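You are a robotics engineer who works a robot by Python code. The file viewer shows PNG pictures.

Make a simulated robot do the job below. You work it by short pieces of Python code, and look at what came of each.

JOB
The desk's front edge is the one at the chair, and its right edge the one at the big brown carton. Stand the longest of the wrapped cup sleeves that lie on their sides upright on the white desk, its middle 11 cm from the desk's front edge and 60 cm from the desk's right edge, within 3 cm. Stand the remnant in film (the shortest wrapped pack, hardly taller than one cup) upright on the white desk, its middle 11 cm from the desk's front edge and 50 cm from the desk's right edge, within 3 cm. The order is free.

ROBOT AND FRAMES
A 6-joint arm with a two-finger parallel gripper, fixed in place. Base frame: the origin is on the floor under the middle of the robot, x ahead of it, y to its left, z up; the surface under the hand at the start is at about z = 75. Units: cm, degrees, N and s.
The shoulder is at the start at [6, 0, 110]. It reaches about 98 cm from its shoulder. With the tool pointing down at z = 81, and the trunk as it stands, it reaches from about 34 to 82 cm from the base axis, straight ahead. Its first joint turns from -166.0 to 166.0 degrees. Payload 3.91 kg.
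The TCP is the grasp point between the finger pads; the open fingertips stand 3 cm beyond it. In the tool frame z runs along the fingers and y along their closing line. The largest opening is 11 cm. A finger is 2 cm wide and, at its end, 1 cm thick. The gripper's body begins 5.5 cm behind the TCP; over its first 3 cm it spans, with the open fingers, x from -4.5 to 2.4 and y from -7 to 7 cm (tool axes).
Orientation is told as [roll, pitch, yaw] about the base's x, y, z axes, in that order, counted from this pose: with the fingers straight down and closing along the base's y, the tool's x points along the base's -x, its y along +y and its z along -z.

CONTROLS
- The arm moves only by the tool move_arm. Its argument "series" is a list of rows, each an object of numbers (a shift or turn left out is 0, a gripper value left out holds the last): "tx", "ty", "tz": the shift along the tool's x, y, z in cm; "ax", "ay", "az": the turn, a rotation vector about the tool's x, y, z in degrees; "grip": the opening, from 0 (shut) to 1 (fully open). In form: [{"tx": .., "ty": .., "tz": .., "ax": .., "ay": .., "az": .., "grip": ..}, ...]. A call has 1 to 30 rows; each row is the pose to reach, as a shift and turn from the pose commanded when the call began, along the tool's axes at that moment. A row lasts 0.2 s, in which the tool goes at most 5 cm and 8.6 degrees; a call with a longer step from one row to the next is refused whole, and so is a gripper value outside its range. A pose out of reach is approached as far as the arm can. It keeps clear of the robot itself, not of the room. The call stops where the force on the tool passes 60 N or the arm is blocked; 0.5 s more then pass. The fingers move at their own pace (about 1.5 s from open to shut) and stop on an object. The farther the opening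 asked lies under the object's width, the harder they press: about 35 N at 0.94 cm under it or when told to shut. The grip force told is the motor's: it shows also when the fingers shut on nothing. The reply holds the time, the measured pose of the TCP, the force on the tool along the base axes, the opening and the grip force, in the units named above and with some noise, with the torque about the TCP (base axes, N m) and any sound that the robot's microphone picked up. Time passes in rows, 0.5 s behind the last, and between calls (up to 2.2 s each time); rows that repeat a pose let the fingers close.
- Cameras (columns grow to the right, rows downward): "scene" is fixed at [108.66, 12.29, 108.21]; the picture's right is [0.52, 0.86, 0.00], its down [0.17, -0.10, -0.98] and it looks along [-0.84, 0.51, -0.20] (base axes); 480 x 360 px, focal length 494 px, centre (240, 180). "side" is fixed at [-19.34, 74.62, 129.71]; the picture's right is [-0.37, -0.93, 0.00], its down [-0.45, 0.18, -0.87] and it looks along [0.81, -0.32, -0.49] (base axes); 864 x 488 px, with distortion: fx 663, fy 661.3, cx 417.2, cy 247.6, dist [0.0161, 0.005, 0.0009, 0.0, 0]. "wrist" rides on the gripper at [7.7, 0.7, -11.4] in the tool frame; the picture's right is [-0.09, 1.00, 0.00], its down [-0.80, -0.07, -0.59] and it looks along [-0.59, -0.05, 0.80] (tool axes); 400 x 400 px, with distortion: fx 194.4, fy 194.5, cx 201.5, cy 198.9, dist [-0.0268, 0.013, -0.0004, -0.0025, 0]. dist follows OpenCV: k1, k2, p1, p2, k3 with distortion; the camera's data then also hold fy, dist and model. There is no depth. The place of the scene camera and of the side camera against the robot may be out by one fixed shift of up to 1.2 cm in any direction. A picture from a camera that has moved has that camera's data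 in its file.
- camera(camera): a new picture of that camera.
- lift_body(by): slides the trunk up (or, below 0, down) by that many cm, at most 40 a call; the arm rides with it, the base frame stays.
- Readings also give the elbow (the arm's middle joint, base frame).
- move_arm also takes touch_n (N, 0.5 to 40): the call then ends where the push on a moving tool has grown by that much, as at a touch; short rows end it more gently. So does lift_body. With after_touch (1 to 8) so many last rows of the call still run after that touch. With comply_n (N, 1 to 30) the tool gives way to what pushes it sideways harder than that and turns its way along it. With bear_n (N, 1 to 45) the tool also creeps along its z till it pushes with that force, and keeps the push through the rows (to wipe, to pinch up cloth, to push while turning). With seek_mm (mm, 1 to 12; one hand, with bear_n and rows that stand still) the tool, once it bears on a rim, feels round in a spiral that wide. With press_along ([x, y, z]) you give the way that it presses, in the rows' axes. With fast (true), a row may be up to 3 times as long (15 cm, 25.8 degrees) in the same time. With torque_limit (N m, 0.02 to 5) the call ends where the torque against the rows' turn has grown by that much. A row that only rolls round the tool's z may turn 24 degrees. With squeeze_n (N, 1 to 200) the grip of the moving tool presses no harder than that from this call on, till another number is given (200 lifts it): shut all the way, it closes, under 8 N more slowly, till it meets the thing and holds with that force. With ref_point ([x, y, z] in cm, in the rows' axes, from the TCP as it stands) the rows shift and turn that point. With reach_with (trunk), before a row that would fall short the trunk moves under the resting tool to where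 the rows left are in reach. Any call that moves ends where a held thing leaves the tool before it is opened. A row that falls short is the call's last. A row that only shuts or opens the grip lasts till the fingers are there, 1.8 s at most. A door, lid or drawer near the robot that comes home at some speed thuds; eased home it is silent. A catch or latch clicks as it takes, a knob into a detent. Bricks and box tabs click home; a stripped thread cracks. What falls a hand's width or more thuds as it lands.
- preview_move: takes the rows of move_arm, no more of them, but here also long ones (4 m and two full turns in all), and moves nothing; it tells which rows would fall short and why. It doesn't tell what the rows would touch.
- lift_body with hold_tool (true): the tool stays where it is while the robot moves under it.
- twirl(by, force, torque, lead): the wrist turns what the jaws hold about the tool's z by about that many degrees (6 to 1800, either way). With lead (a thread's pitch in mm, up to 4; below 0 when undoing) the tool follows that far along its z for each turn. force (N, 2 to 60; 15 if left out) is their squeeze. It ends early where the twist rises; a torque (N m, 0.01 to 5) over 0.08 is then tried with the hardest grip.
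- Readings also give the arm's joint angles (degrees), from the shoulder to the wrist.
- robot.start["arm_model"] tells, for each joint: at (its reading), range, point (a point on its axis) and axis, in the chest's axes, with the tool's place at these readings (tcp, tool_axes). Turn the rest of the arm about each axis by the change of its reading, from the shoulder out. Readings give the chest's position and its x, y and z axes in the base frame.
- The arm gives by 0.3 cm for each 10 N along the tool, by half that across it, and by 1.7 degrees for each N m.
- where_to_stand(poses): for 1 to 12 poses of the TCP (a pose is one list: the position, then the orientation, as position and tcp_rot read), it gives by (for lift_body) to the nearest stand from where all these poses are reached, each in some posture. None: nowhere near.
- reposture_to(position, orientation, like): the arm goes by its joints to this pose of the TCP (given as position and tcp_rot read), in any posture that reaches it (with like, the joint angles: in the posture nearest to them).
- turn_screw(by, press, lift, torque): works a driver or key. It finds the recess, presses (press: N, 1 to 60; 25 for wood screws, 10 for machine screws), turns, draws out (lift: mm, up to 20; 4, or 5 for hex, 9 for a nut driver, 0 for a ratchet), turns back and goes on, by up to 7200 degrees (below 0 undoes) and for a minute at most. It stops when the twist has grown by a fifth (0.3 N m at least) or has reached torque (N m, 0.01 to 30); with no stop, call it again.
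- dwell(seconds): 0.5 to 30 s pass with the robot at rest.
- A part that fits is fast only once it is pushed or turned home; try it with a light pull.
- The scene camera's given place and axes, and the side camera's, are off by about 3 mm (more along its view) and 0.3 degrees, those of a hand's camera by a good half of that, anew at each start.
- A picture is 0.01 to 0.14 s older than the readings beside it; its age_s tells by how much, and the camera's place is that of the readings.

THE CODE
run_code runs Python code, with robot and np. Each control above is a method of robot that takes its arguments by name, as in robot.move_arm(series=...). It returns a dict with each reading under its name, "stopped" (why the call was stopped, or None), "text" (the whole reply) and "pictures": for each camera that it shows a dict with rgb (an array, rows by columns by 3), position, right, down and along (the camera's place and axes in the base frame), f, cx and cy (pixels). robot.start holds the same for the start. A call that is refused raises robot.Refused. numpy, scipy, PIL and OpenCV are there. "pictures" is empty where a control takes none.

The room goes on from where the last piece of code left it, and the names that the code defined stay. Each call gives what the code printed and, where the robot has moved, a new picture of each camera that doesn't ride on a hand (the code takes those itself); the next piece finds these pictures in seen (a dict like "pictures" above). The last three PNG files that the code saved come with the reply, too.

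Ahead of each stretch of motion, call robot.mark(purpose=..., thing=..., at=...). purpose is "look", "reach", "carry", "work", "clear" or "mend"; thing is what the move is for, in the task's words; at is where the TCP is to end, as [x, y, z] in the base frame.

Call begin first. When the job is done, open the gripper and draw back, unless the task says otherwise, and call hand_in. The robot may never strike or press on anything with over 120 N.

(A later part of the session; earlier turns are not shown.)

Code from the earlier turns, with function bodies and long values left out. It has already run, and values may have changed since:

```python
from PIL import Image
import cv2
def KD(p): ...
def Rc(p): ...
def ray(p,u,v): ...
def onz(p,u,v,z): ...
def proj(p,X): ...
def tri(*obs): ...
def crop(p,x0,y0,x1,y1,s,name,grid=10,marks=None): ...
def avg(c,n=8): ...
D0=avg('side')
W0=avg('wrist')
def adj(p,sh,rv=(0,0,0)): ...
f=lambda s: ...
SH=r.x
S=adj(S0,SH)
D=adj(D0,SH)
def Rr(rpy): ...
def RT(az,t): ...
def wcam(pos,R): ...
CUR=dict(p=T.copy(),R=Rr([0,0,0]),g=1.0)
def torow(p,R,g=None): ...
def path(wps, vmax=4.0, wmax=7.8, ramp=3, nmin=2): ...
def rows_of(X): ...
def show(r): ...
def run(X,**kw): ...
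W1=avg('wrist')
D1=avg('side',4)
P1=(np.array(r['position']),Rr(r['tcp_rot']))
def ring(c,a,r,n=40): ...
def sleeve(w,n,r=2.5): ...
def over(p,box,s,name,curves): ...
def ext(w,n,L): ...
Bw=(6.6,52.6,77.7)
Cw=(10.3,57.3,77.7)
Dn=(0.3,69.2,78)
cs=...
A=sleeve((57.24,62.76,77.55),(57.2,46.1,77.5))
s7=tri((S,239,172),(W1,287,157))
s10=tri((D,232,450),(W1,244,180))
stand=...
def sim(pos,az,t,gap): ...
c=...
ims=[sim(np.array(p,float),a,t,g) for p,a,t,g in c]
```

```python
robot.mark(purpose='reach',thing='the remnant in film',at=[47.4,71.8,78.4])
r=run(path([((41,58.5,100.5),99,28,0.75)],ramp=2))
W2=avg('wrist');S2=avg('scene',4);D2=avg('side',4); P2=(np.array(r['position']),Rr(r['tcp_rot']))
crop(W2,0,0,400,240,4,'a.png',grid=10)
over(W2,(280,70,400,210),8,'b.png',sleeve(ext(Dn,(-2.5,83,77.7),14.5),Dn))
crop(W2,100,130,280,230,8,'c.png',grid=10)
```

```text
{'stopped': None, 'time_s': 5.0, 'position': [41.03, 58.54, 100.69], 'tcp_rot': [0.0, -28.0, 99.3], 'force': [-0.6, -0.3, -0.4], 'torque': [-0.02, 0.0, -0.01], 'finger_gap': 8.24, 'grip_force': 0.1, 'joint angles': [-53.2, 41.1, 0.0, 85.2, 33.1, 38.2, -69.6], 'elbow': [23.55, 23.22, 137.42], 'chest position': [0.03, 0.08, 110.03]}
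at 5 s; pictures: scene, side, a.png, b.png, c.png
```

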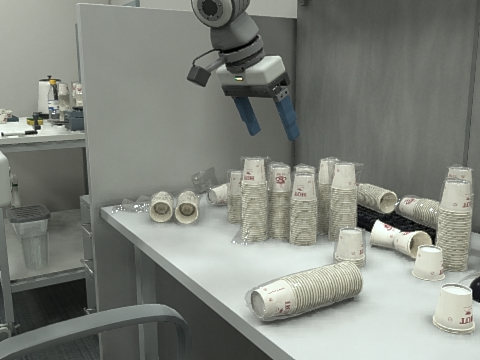

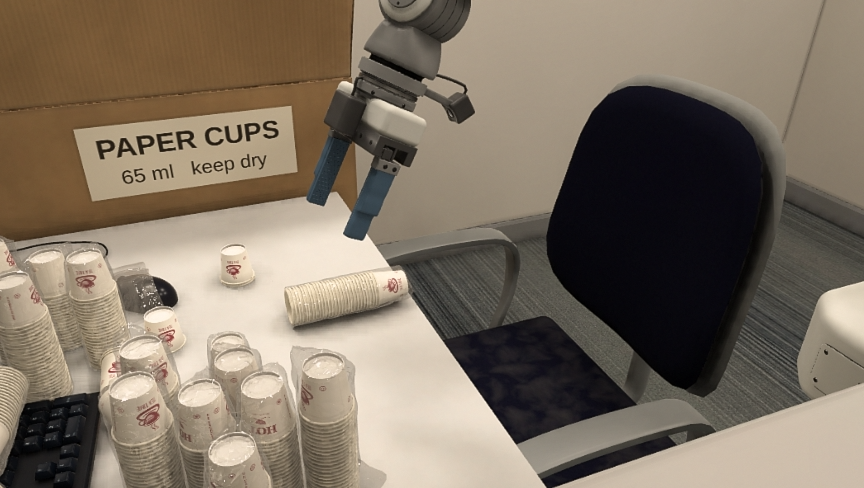

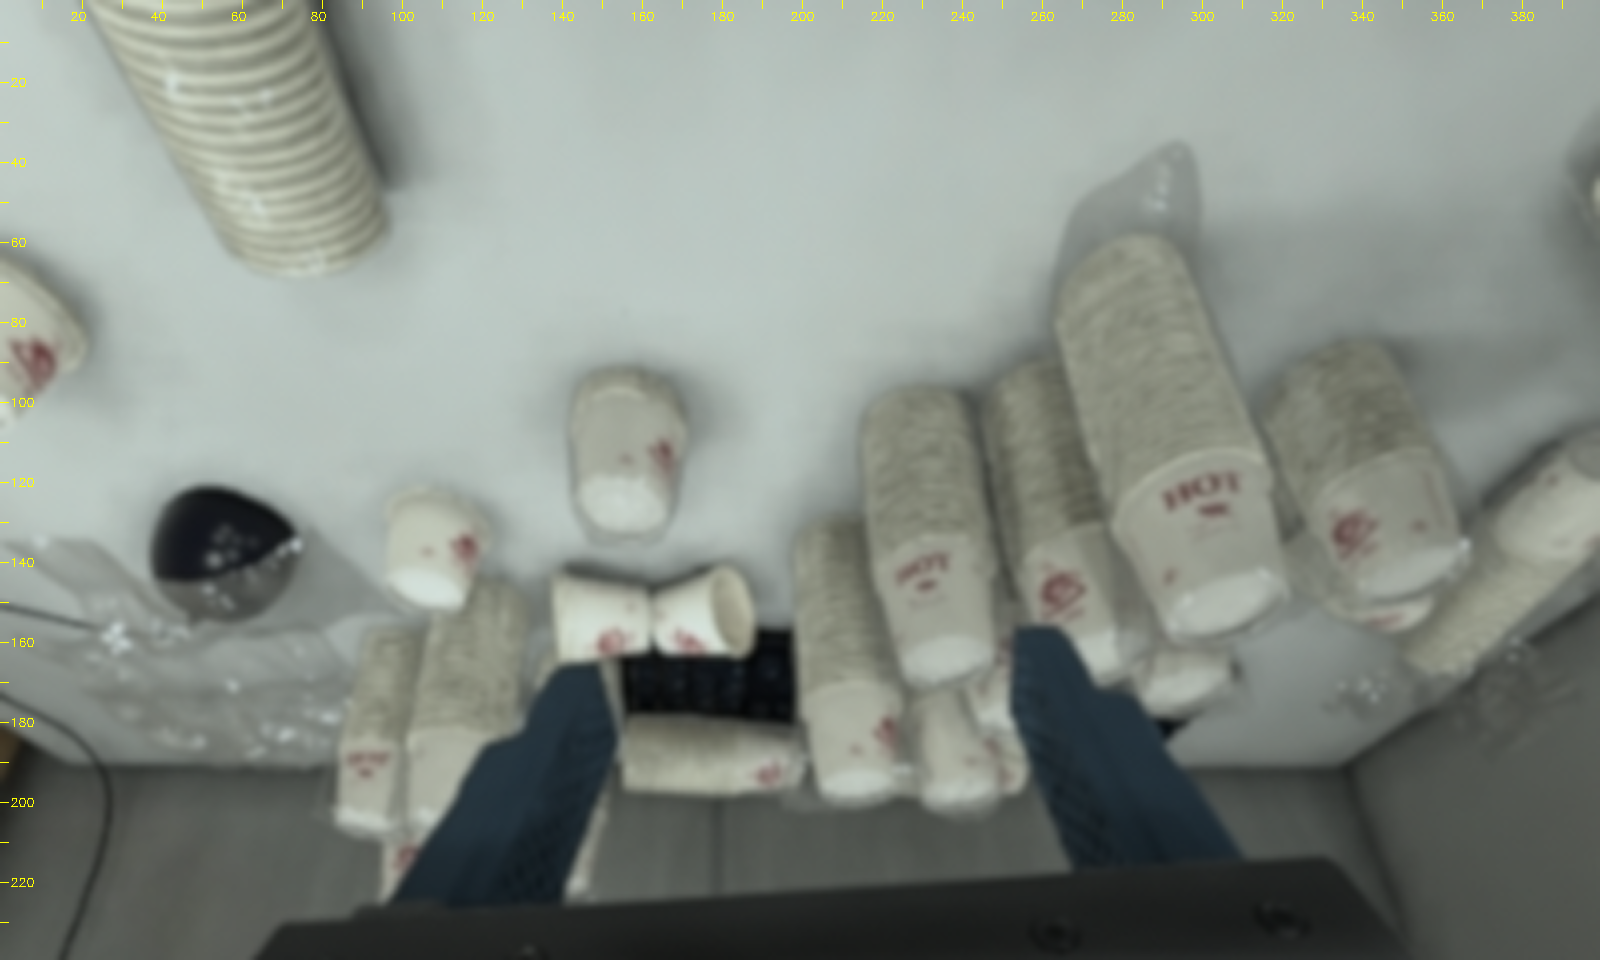

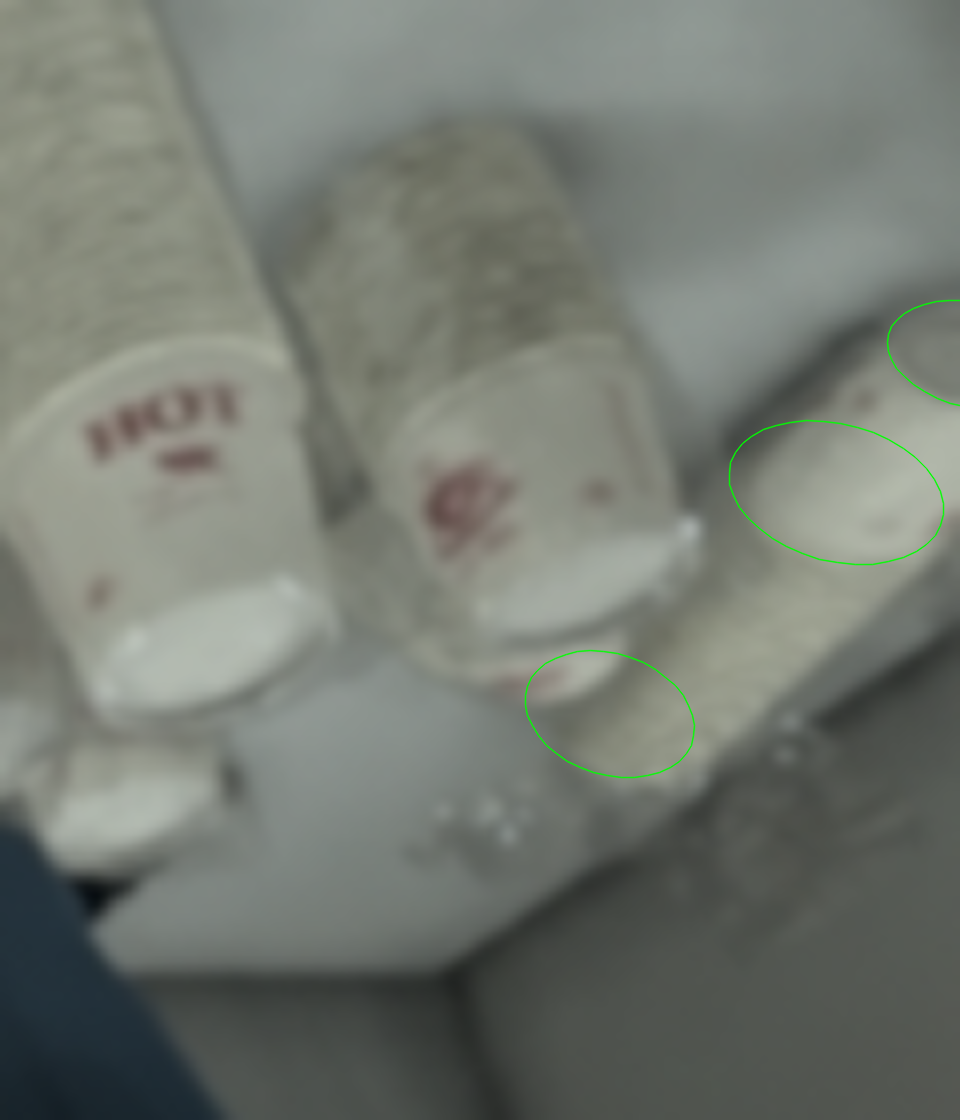

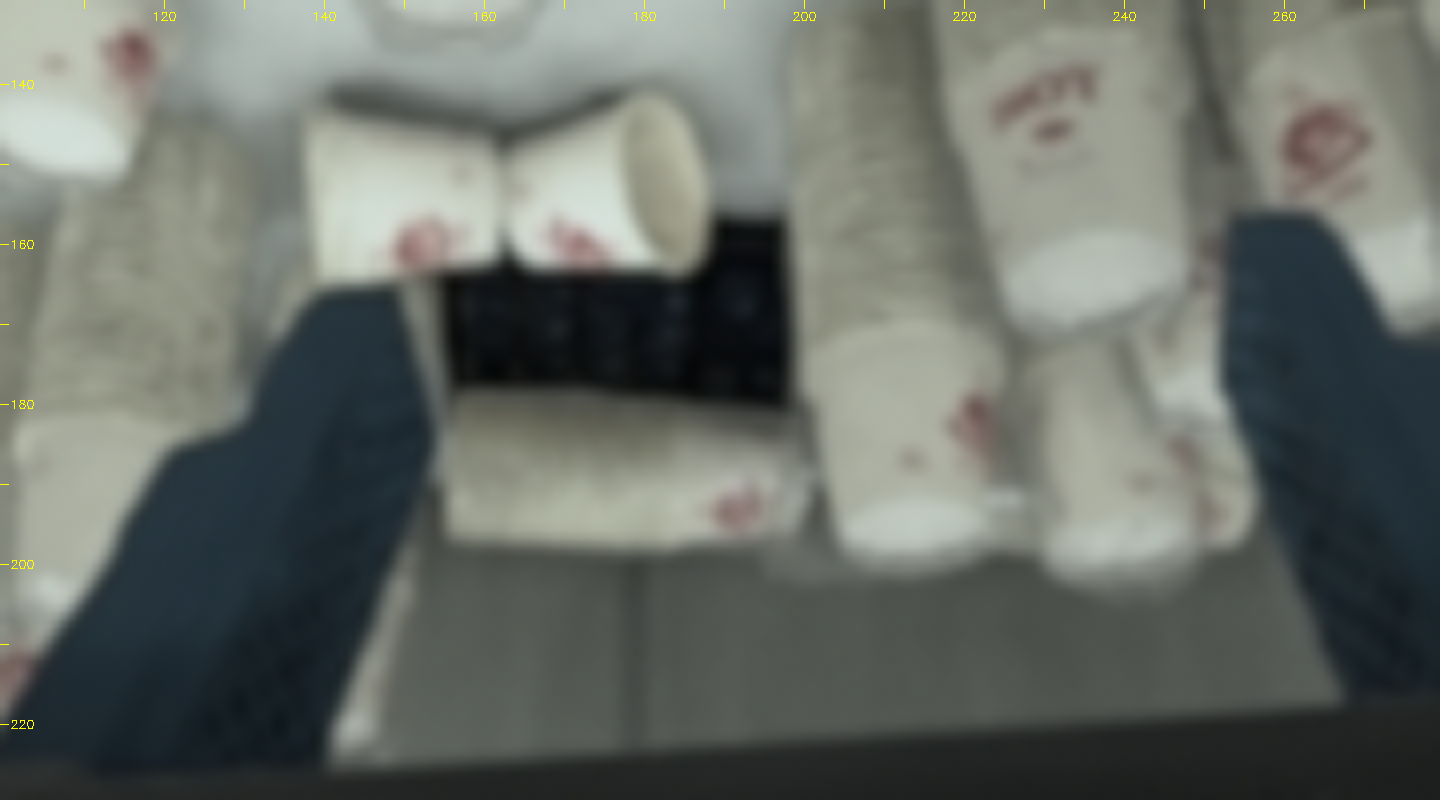

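```python
print('D wide top',onz(W2,358,168,80.1),'D last rim top',onz(W2,388,140.5,80.1),onz(W1,321,157,80.1))
print('D narrow', onz(W1,330,138.5,77.6),onz(W1,330,138.5,78))
print('F',onz(W2,155,188,80),onz(W2,198,190,80))
print('H narrow',tri((W1,221,194),(W2,256,191)))
Dn2=onz(W1,330,138.5,77.7)
for L,nm in((15,'a.png'),(16.7,'b.png')):
    over(W2,(320,90,400,190),11,nm,sleeve(ext(Dn2,(-4.2,84,77.6),L),Dn2))
over(W2,(0,0,200,150),7,'c.png',A+[ring((47.4,71.75,81),(0,0,1),1.8),ring((47.4,71.75,75),(0,0,1),2.5)])
```

```text
D wide top [-2.95 84.19 80.1 ] D last rim top [-1.05 74.14 80.1 ] [ 0.1  73.35 80.1 ]
D narrow [-0.03 69.27 77.6 ] [ 0.45 68.92 78.  ]
F [50.3  95.59 80.  ] [38.02 96.7  80.  ]
H narrow (array([21.37, 94.31, 81.31]), [array([-0.1,  0.6]), array([ 0.1, -0.8])])
at 5 s; pictures: a.png, b.png, c.png
```

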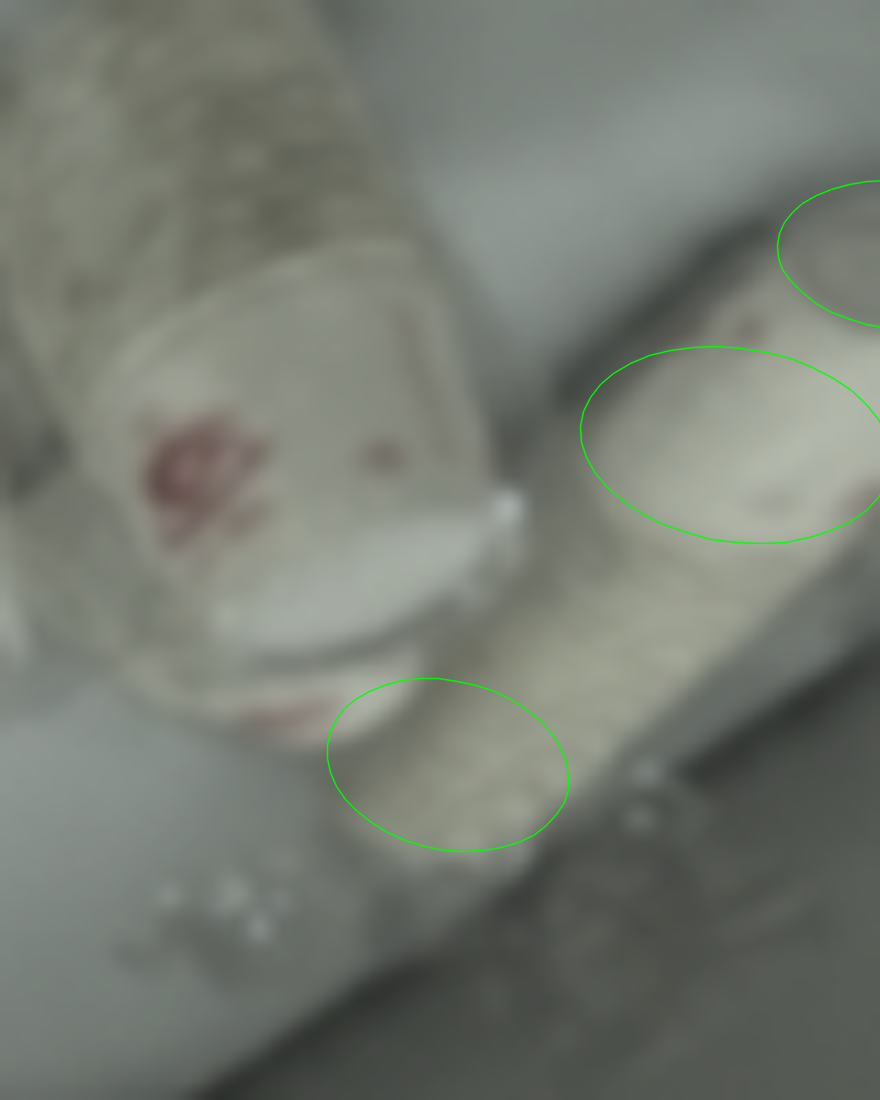

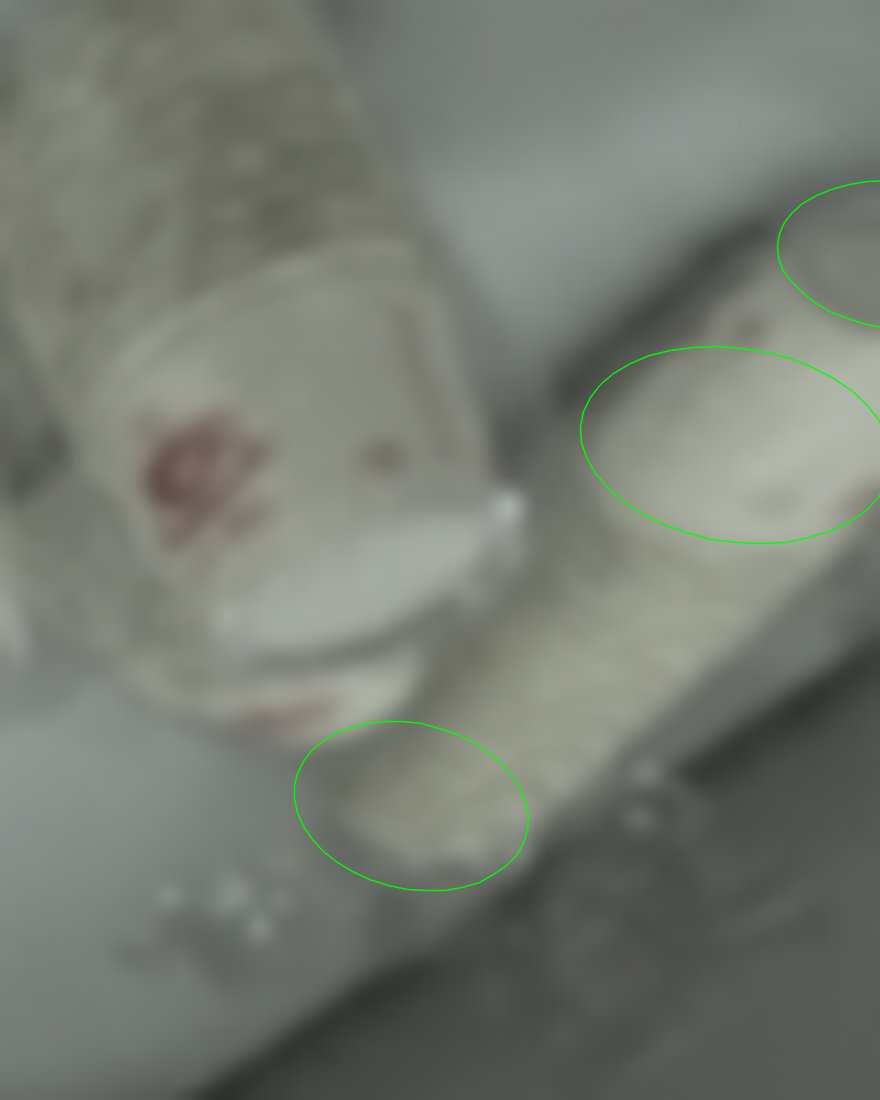

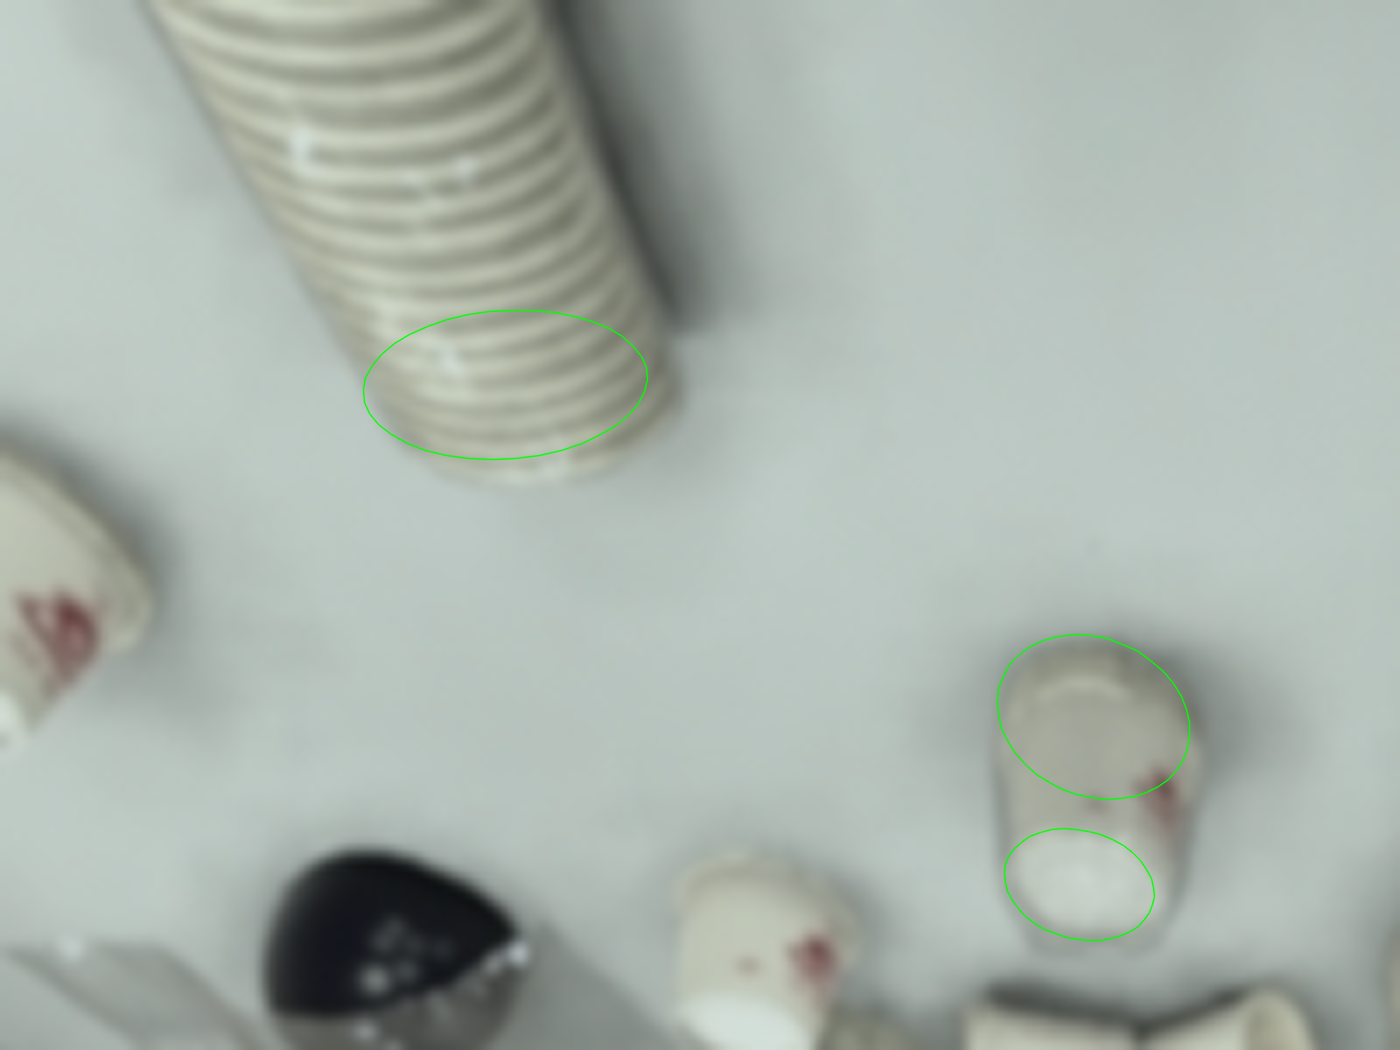

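```python
robot.mark(purpose='reach',thing='the remnant in film',at=[47.3,70.8,78.7])
G=np.array([47.3,70.8,78.7]); zt=RT(90,30)[:,2]
X=path([(G-9*zt,90,30,0.75),(G,90,30,0.75)],vmax=3.2,ramp=4)
print(X); print(robot.preview_move(series=rows_of(X))['text'])
r=run(X)
W3=avg('wrist',4);S3=avg('scene',4);D3=avg('side',4); P3=(np.array(r['position']),Rr(r['tcp_rot']))
crop(W3,60,40,340,240,4,'a.png',grid=10)
crop(S3,270,130,420,300,6,'b.png',grid=10)
```

```text
[[41.41 58.79 99.96 98.41 28.13  0.75]
 [42.22 59.38 98.88 97.26 28.39  0.75]
 [43.37 60.29 97.23 95.62 28.75  0.75]
 [44.76 61.54 94.96 93.63 29.19  0.75]
 [45.93 62.85 92.6  91.96 29.56  0.75]
 [46.79 64.23 90.15 90.73 29.84  0.75]
 [47.25 65.66 87.62 90.07 29.98  0.75]
 [47.3  67.11 85.07 90.   30.    0.75]
 [47.3  68.58 82.52 90.   30.    0.75]
 [47.3  69.69 80.61 90.   30.    0.75]
 [47.3  70.43 79.34 90.   30.    0.75]
 [47.3  70.8  78.7  90.   30.    0.75]]
every row is in reach
{'stopped': None, 'time_s': 8.0, 'position': [47.41, 70.88, 78.73], 'tcp_rot': [-0.3, -30.0, 90.2], 'force': [-0.1, 0.2, -0.3], 'torque': [-0.02, -0.01, 0.02], 'finger_gap': 8.24, 'grip_force': 0.0, 'joint angles': [-55.8, 80.0, 0.0, 42.5, 28.7, 35.3, -54.7], 'elbow': [28.61, 32.76, 113.18], 'chest position': [0.04, 0.07, 110.03]}
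at 8 s; pictures: scene, side, a.png, b.png
```

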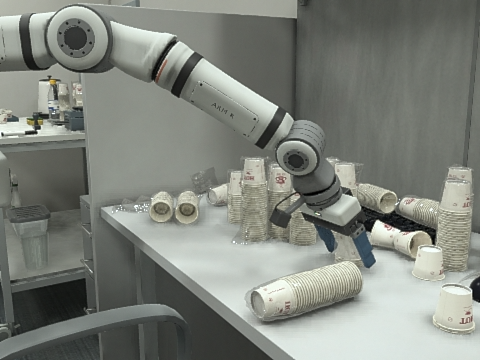

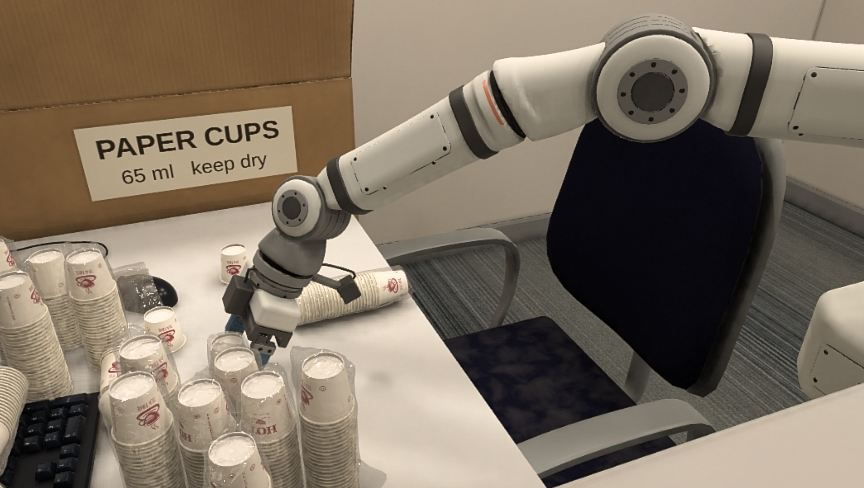

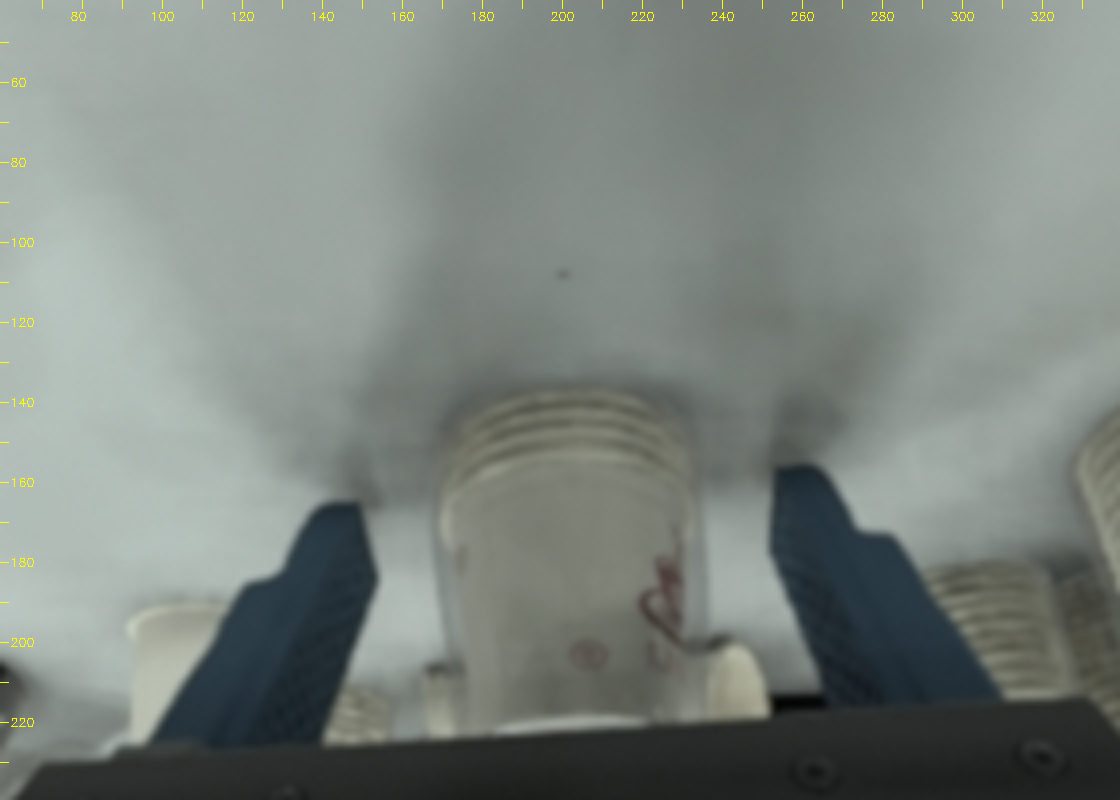

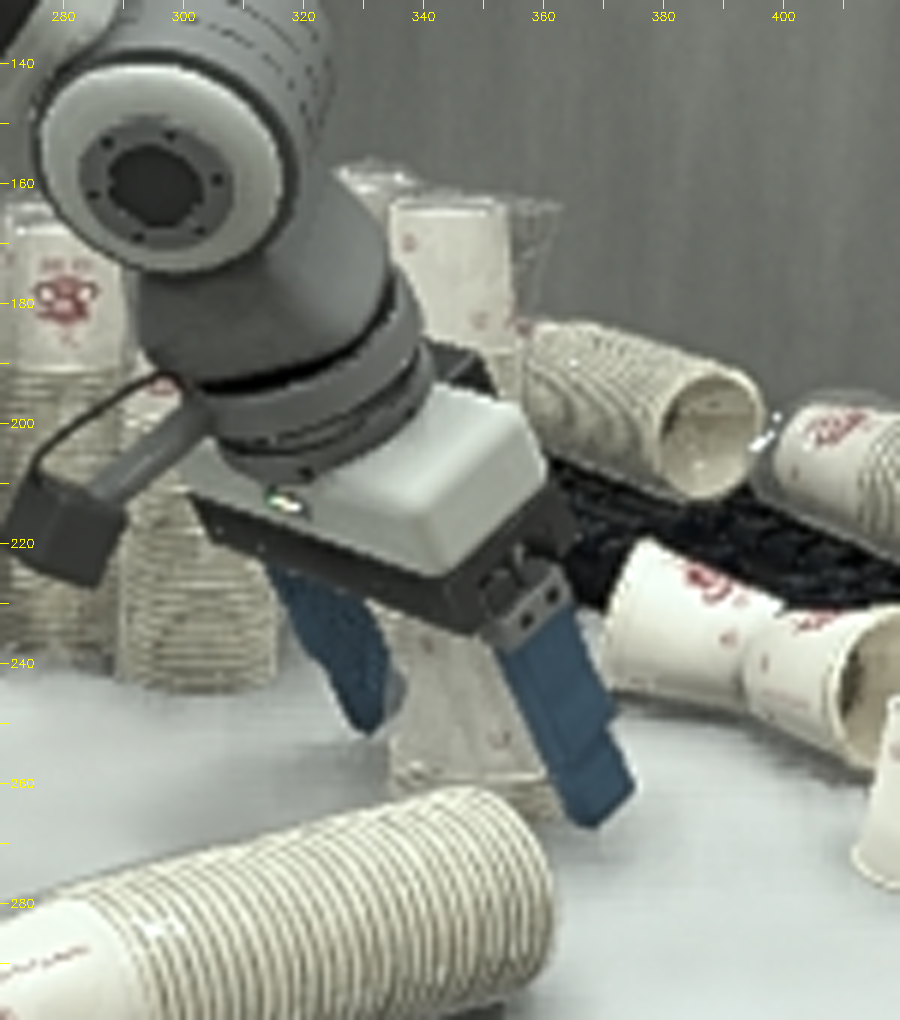

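```python
def edge_v(img,u,v0,h=5):
    g=img[int(v0)-h:int(v0)+h+1,u-1:u+2,2].astype(float).mean(1); d=np.abs(np.diff(g)); d=np.where(d>.25*d.max(),d,0)
    return int(v0)-h+.5+(d*np.arange(len(d))).sum()/d.sum()
def edge_u(img,v,u0,h=5):
    g=img[v,int(u0)-h:int(u0)+h+1,2].astype(float); d=np.abs(np.diff(g)); d=np.where(d>.25*d.max(),d,0)
    return int(u0)-h+.5+(d*np.arange(len(d))).sum()/d.sum()
for u in range(30,335,40):
    v=edge_v(D0['rgb'],u,241+(u-15)*(192-241)/(337.5-15),3); print(u,round(v,1),onz(D,u,v,75))
print('wrist front')
for v in range(10,200,35):
    u=edge_u(W0['rgb'],v,181+v*22/210); print(onz(W0,u,v,75))
def tipc(Pp,gap): return [Pp[0]+Pp[1]@np.array([dx,s*(gap/2+dy),3]) for s in(-1,1) for dy in(0,1) for dx in(-1,1)]
crop(D1,350,140,490,240,9,'a.png',marks=proj(D,tipc(P1,11)))
crop(D2,290,160,400,250,10,'b.png',marks=proj(D,tipc(P2,8.24)))
crop(S3,310,220,390,280,12,'c.png',marks=proj(S,tipc(P3,8.24)))
print('back edge/corner in wrist',onz(W2,0,183,75),onz(W2,20,191,75),onz(W2,333,191,75),onz(W2,399,147,75))
```

```text
30 239.1 [97.29 98.31 75.  ]
70 232.8 [97.32 92.23 75.  ]
110 226.5 [97.35 85.9  75.  ]
150 220.1 [97.4  79.32 75.  ]
190 214.0 [97.35 72.48 75.  ]
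230 207.5 [97.47 65.34 75.  ]
270 201.2 [97.49 57.92 75.  ]
310 195.2 [97.36 50.23 75.  ]
wrist front
[22.28 44.9  75.  ]
[26.1 44.9 75. ]
[30.66 44.95 75.  ]
[36.1  44.89 75.  ]
[42.74 44.91 75.  ]
[51.01 44.91 75.  ]
back edge/corner in wrist [ 97.54 101.87  75.  ] [ 95.57 106.99  75.  ] [-14.3  106.34  75.  ] [-14.84  81.57  75.  ]
at 8 s; pictures: a.png, b.png, c.png
```

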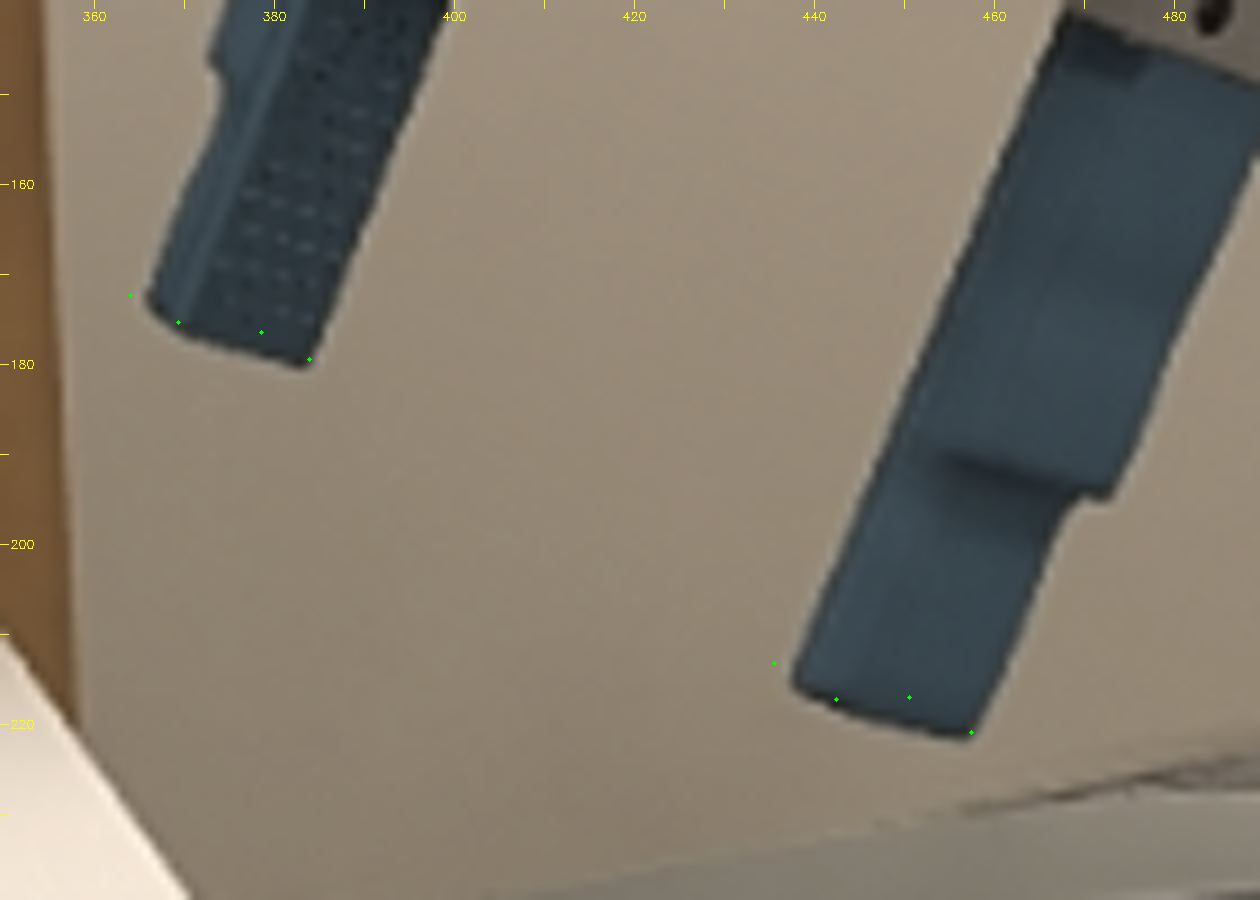

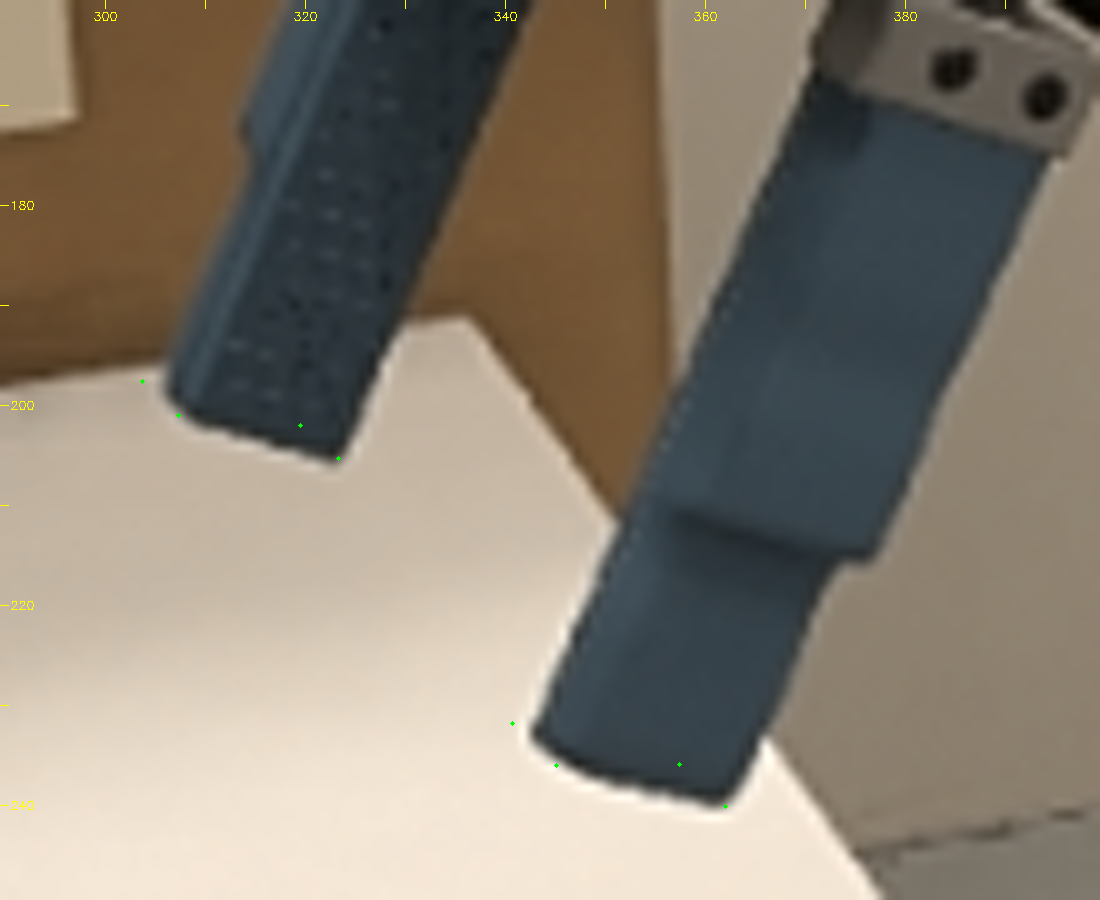

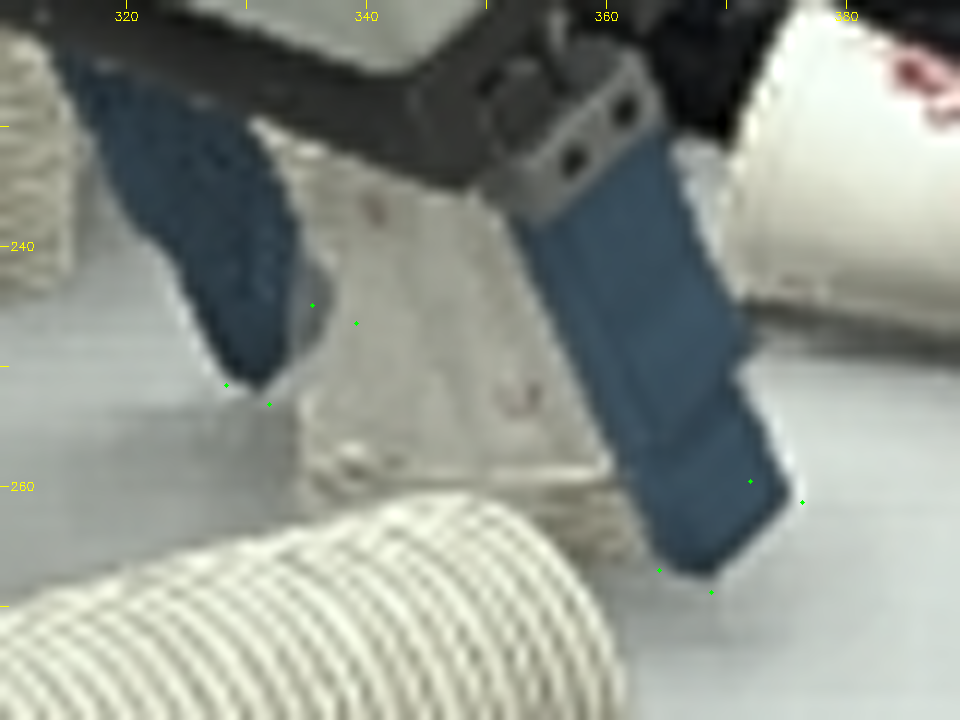

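```python
robot.mark(purpose='reach',thing='the remnant in film',at=[47.3,70.8,78.7])
r=robot.move_arm(series=[dict(grip=0.0)],squeeze_n=8); CUR['g']=0.0; show(r)
W4=avg('wrist',4)
crop(W4,100,80,300,240,5,'a.png',grid=10)
```

```text
{'stopped': None, 'time_s': 10.6, 'position': [47.35, 70.79, 78.73], 'tcp_rot': [-0.3, -30.0, 90.2], 'force': [0.4, -0.1, 0.7], 'torque': [-0.01, -0.04, 0.03], 'finger_gap': 5.17, 'grip_force': 8.1, 'joint angles': [-55.7, 80.1, 0.0, 42.2, 28.7, 35.5, -54.6], 'elbow': [28.73, 33.21, 112.78], 'chest position': [0.04, 0.08, 110.03]}
at 11 s; pictures: scene, side, a.png
```

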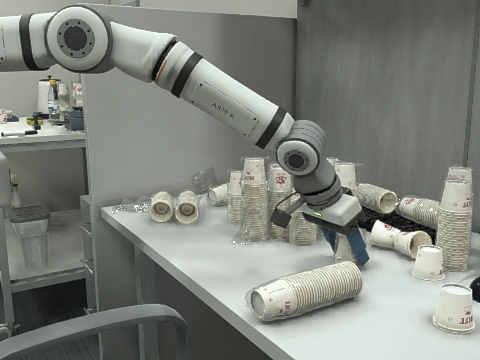

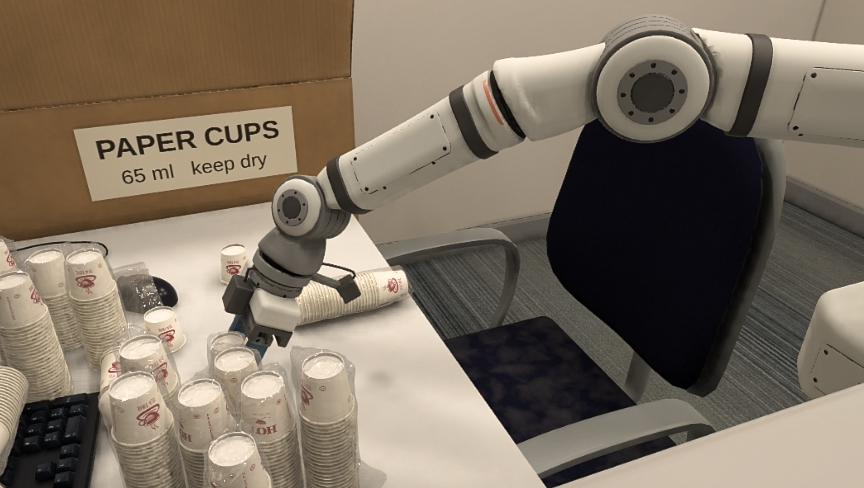

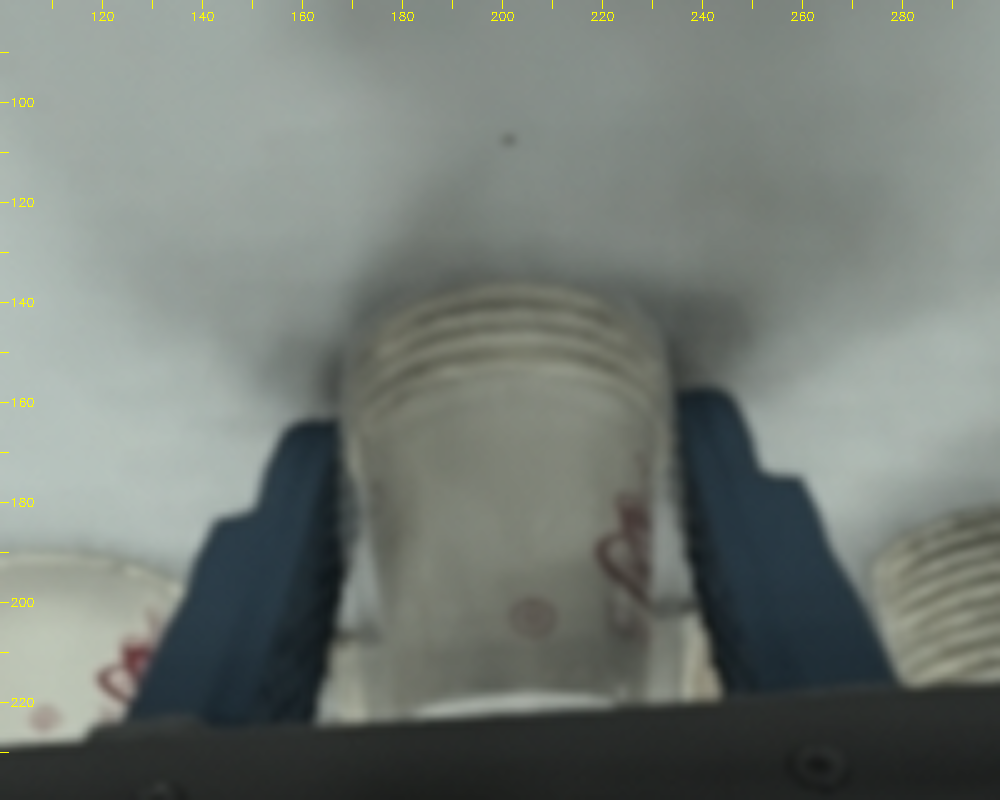

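```python
E=np.array([47.45,54.9,78.68])
robot.mark(purpose='carry',thing='the remnant in film',at=E.tolist())
X=path([((47.3,70.2,80.8),90,30,0),((47.35,63,82.5),90,30,0),((47.45,55.4,80.6),90,30,0),(E,90,30,0)],vmax=2.6,ramp=4)
print(X)
r=run(X)
W5=avg('wrist',4);S5=avg('scene',4);D5=avg('side',4)
crop(W5,0,0,400,240,3,'a.png',grid=10)
cs=[ring((47.5,55.9,81),(0,0,1),1.8),ring((47.5,55.9,75),(0,0,1),2.5)]
over(adj(D5,SH),(280,250,440,400),6,'b.png',cs)
```

```text
[[47.3  70.71 79.31 90.   30.    0.  ]
 [47.3  70.39 80.49 90.   30.    0.  ]
 [47.31 68.92 81.53 90.   30.    0.  ]
 [47.32 66.54 82.15 90.   30.    0.  ]
 [47.34 64.1  82.46 90.   30.    0.  ]
 [47.37 61.64 82.44 90.   30.    0.  ]
 [47.4  59.21 82.11 90.   30.    0.  ]
 [47.43 56.83 81.46 90.   30.    0.  ]
 [47.45 55.32 80.47 90.   30.    0.  ]
 [47.45 54.98 79.29 90.   30.    0.  ]
 [47.45 54.9  78.68 90.   30.    0.  ]]
{'stopped': None, 'time_s': 13.1, 'position': [47.51, 54.96, 78.81], 'tcp_rot': [-0.3, -30.0, 90.2], 'force': [0.0, 0.1, 2.4], 'torque': [0.02, 0.01, 0.01], 'finger_gap': 5.17, 'grip_force': 7.8, 'joint angles': [-47.2, 62.4, 0.0, 83.8, 62.7, 22.3, -99.6], 'elbow': [31.43, 27.61, 125.23], 'chest position': [0.04, 0.07, 110.03]}
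at 13 s; pictures: scene, side, a.png, b.png
```

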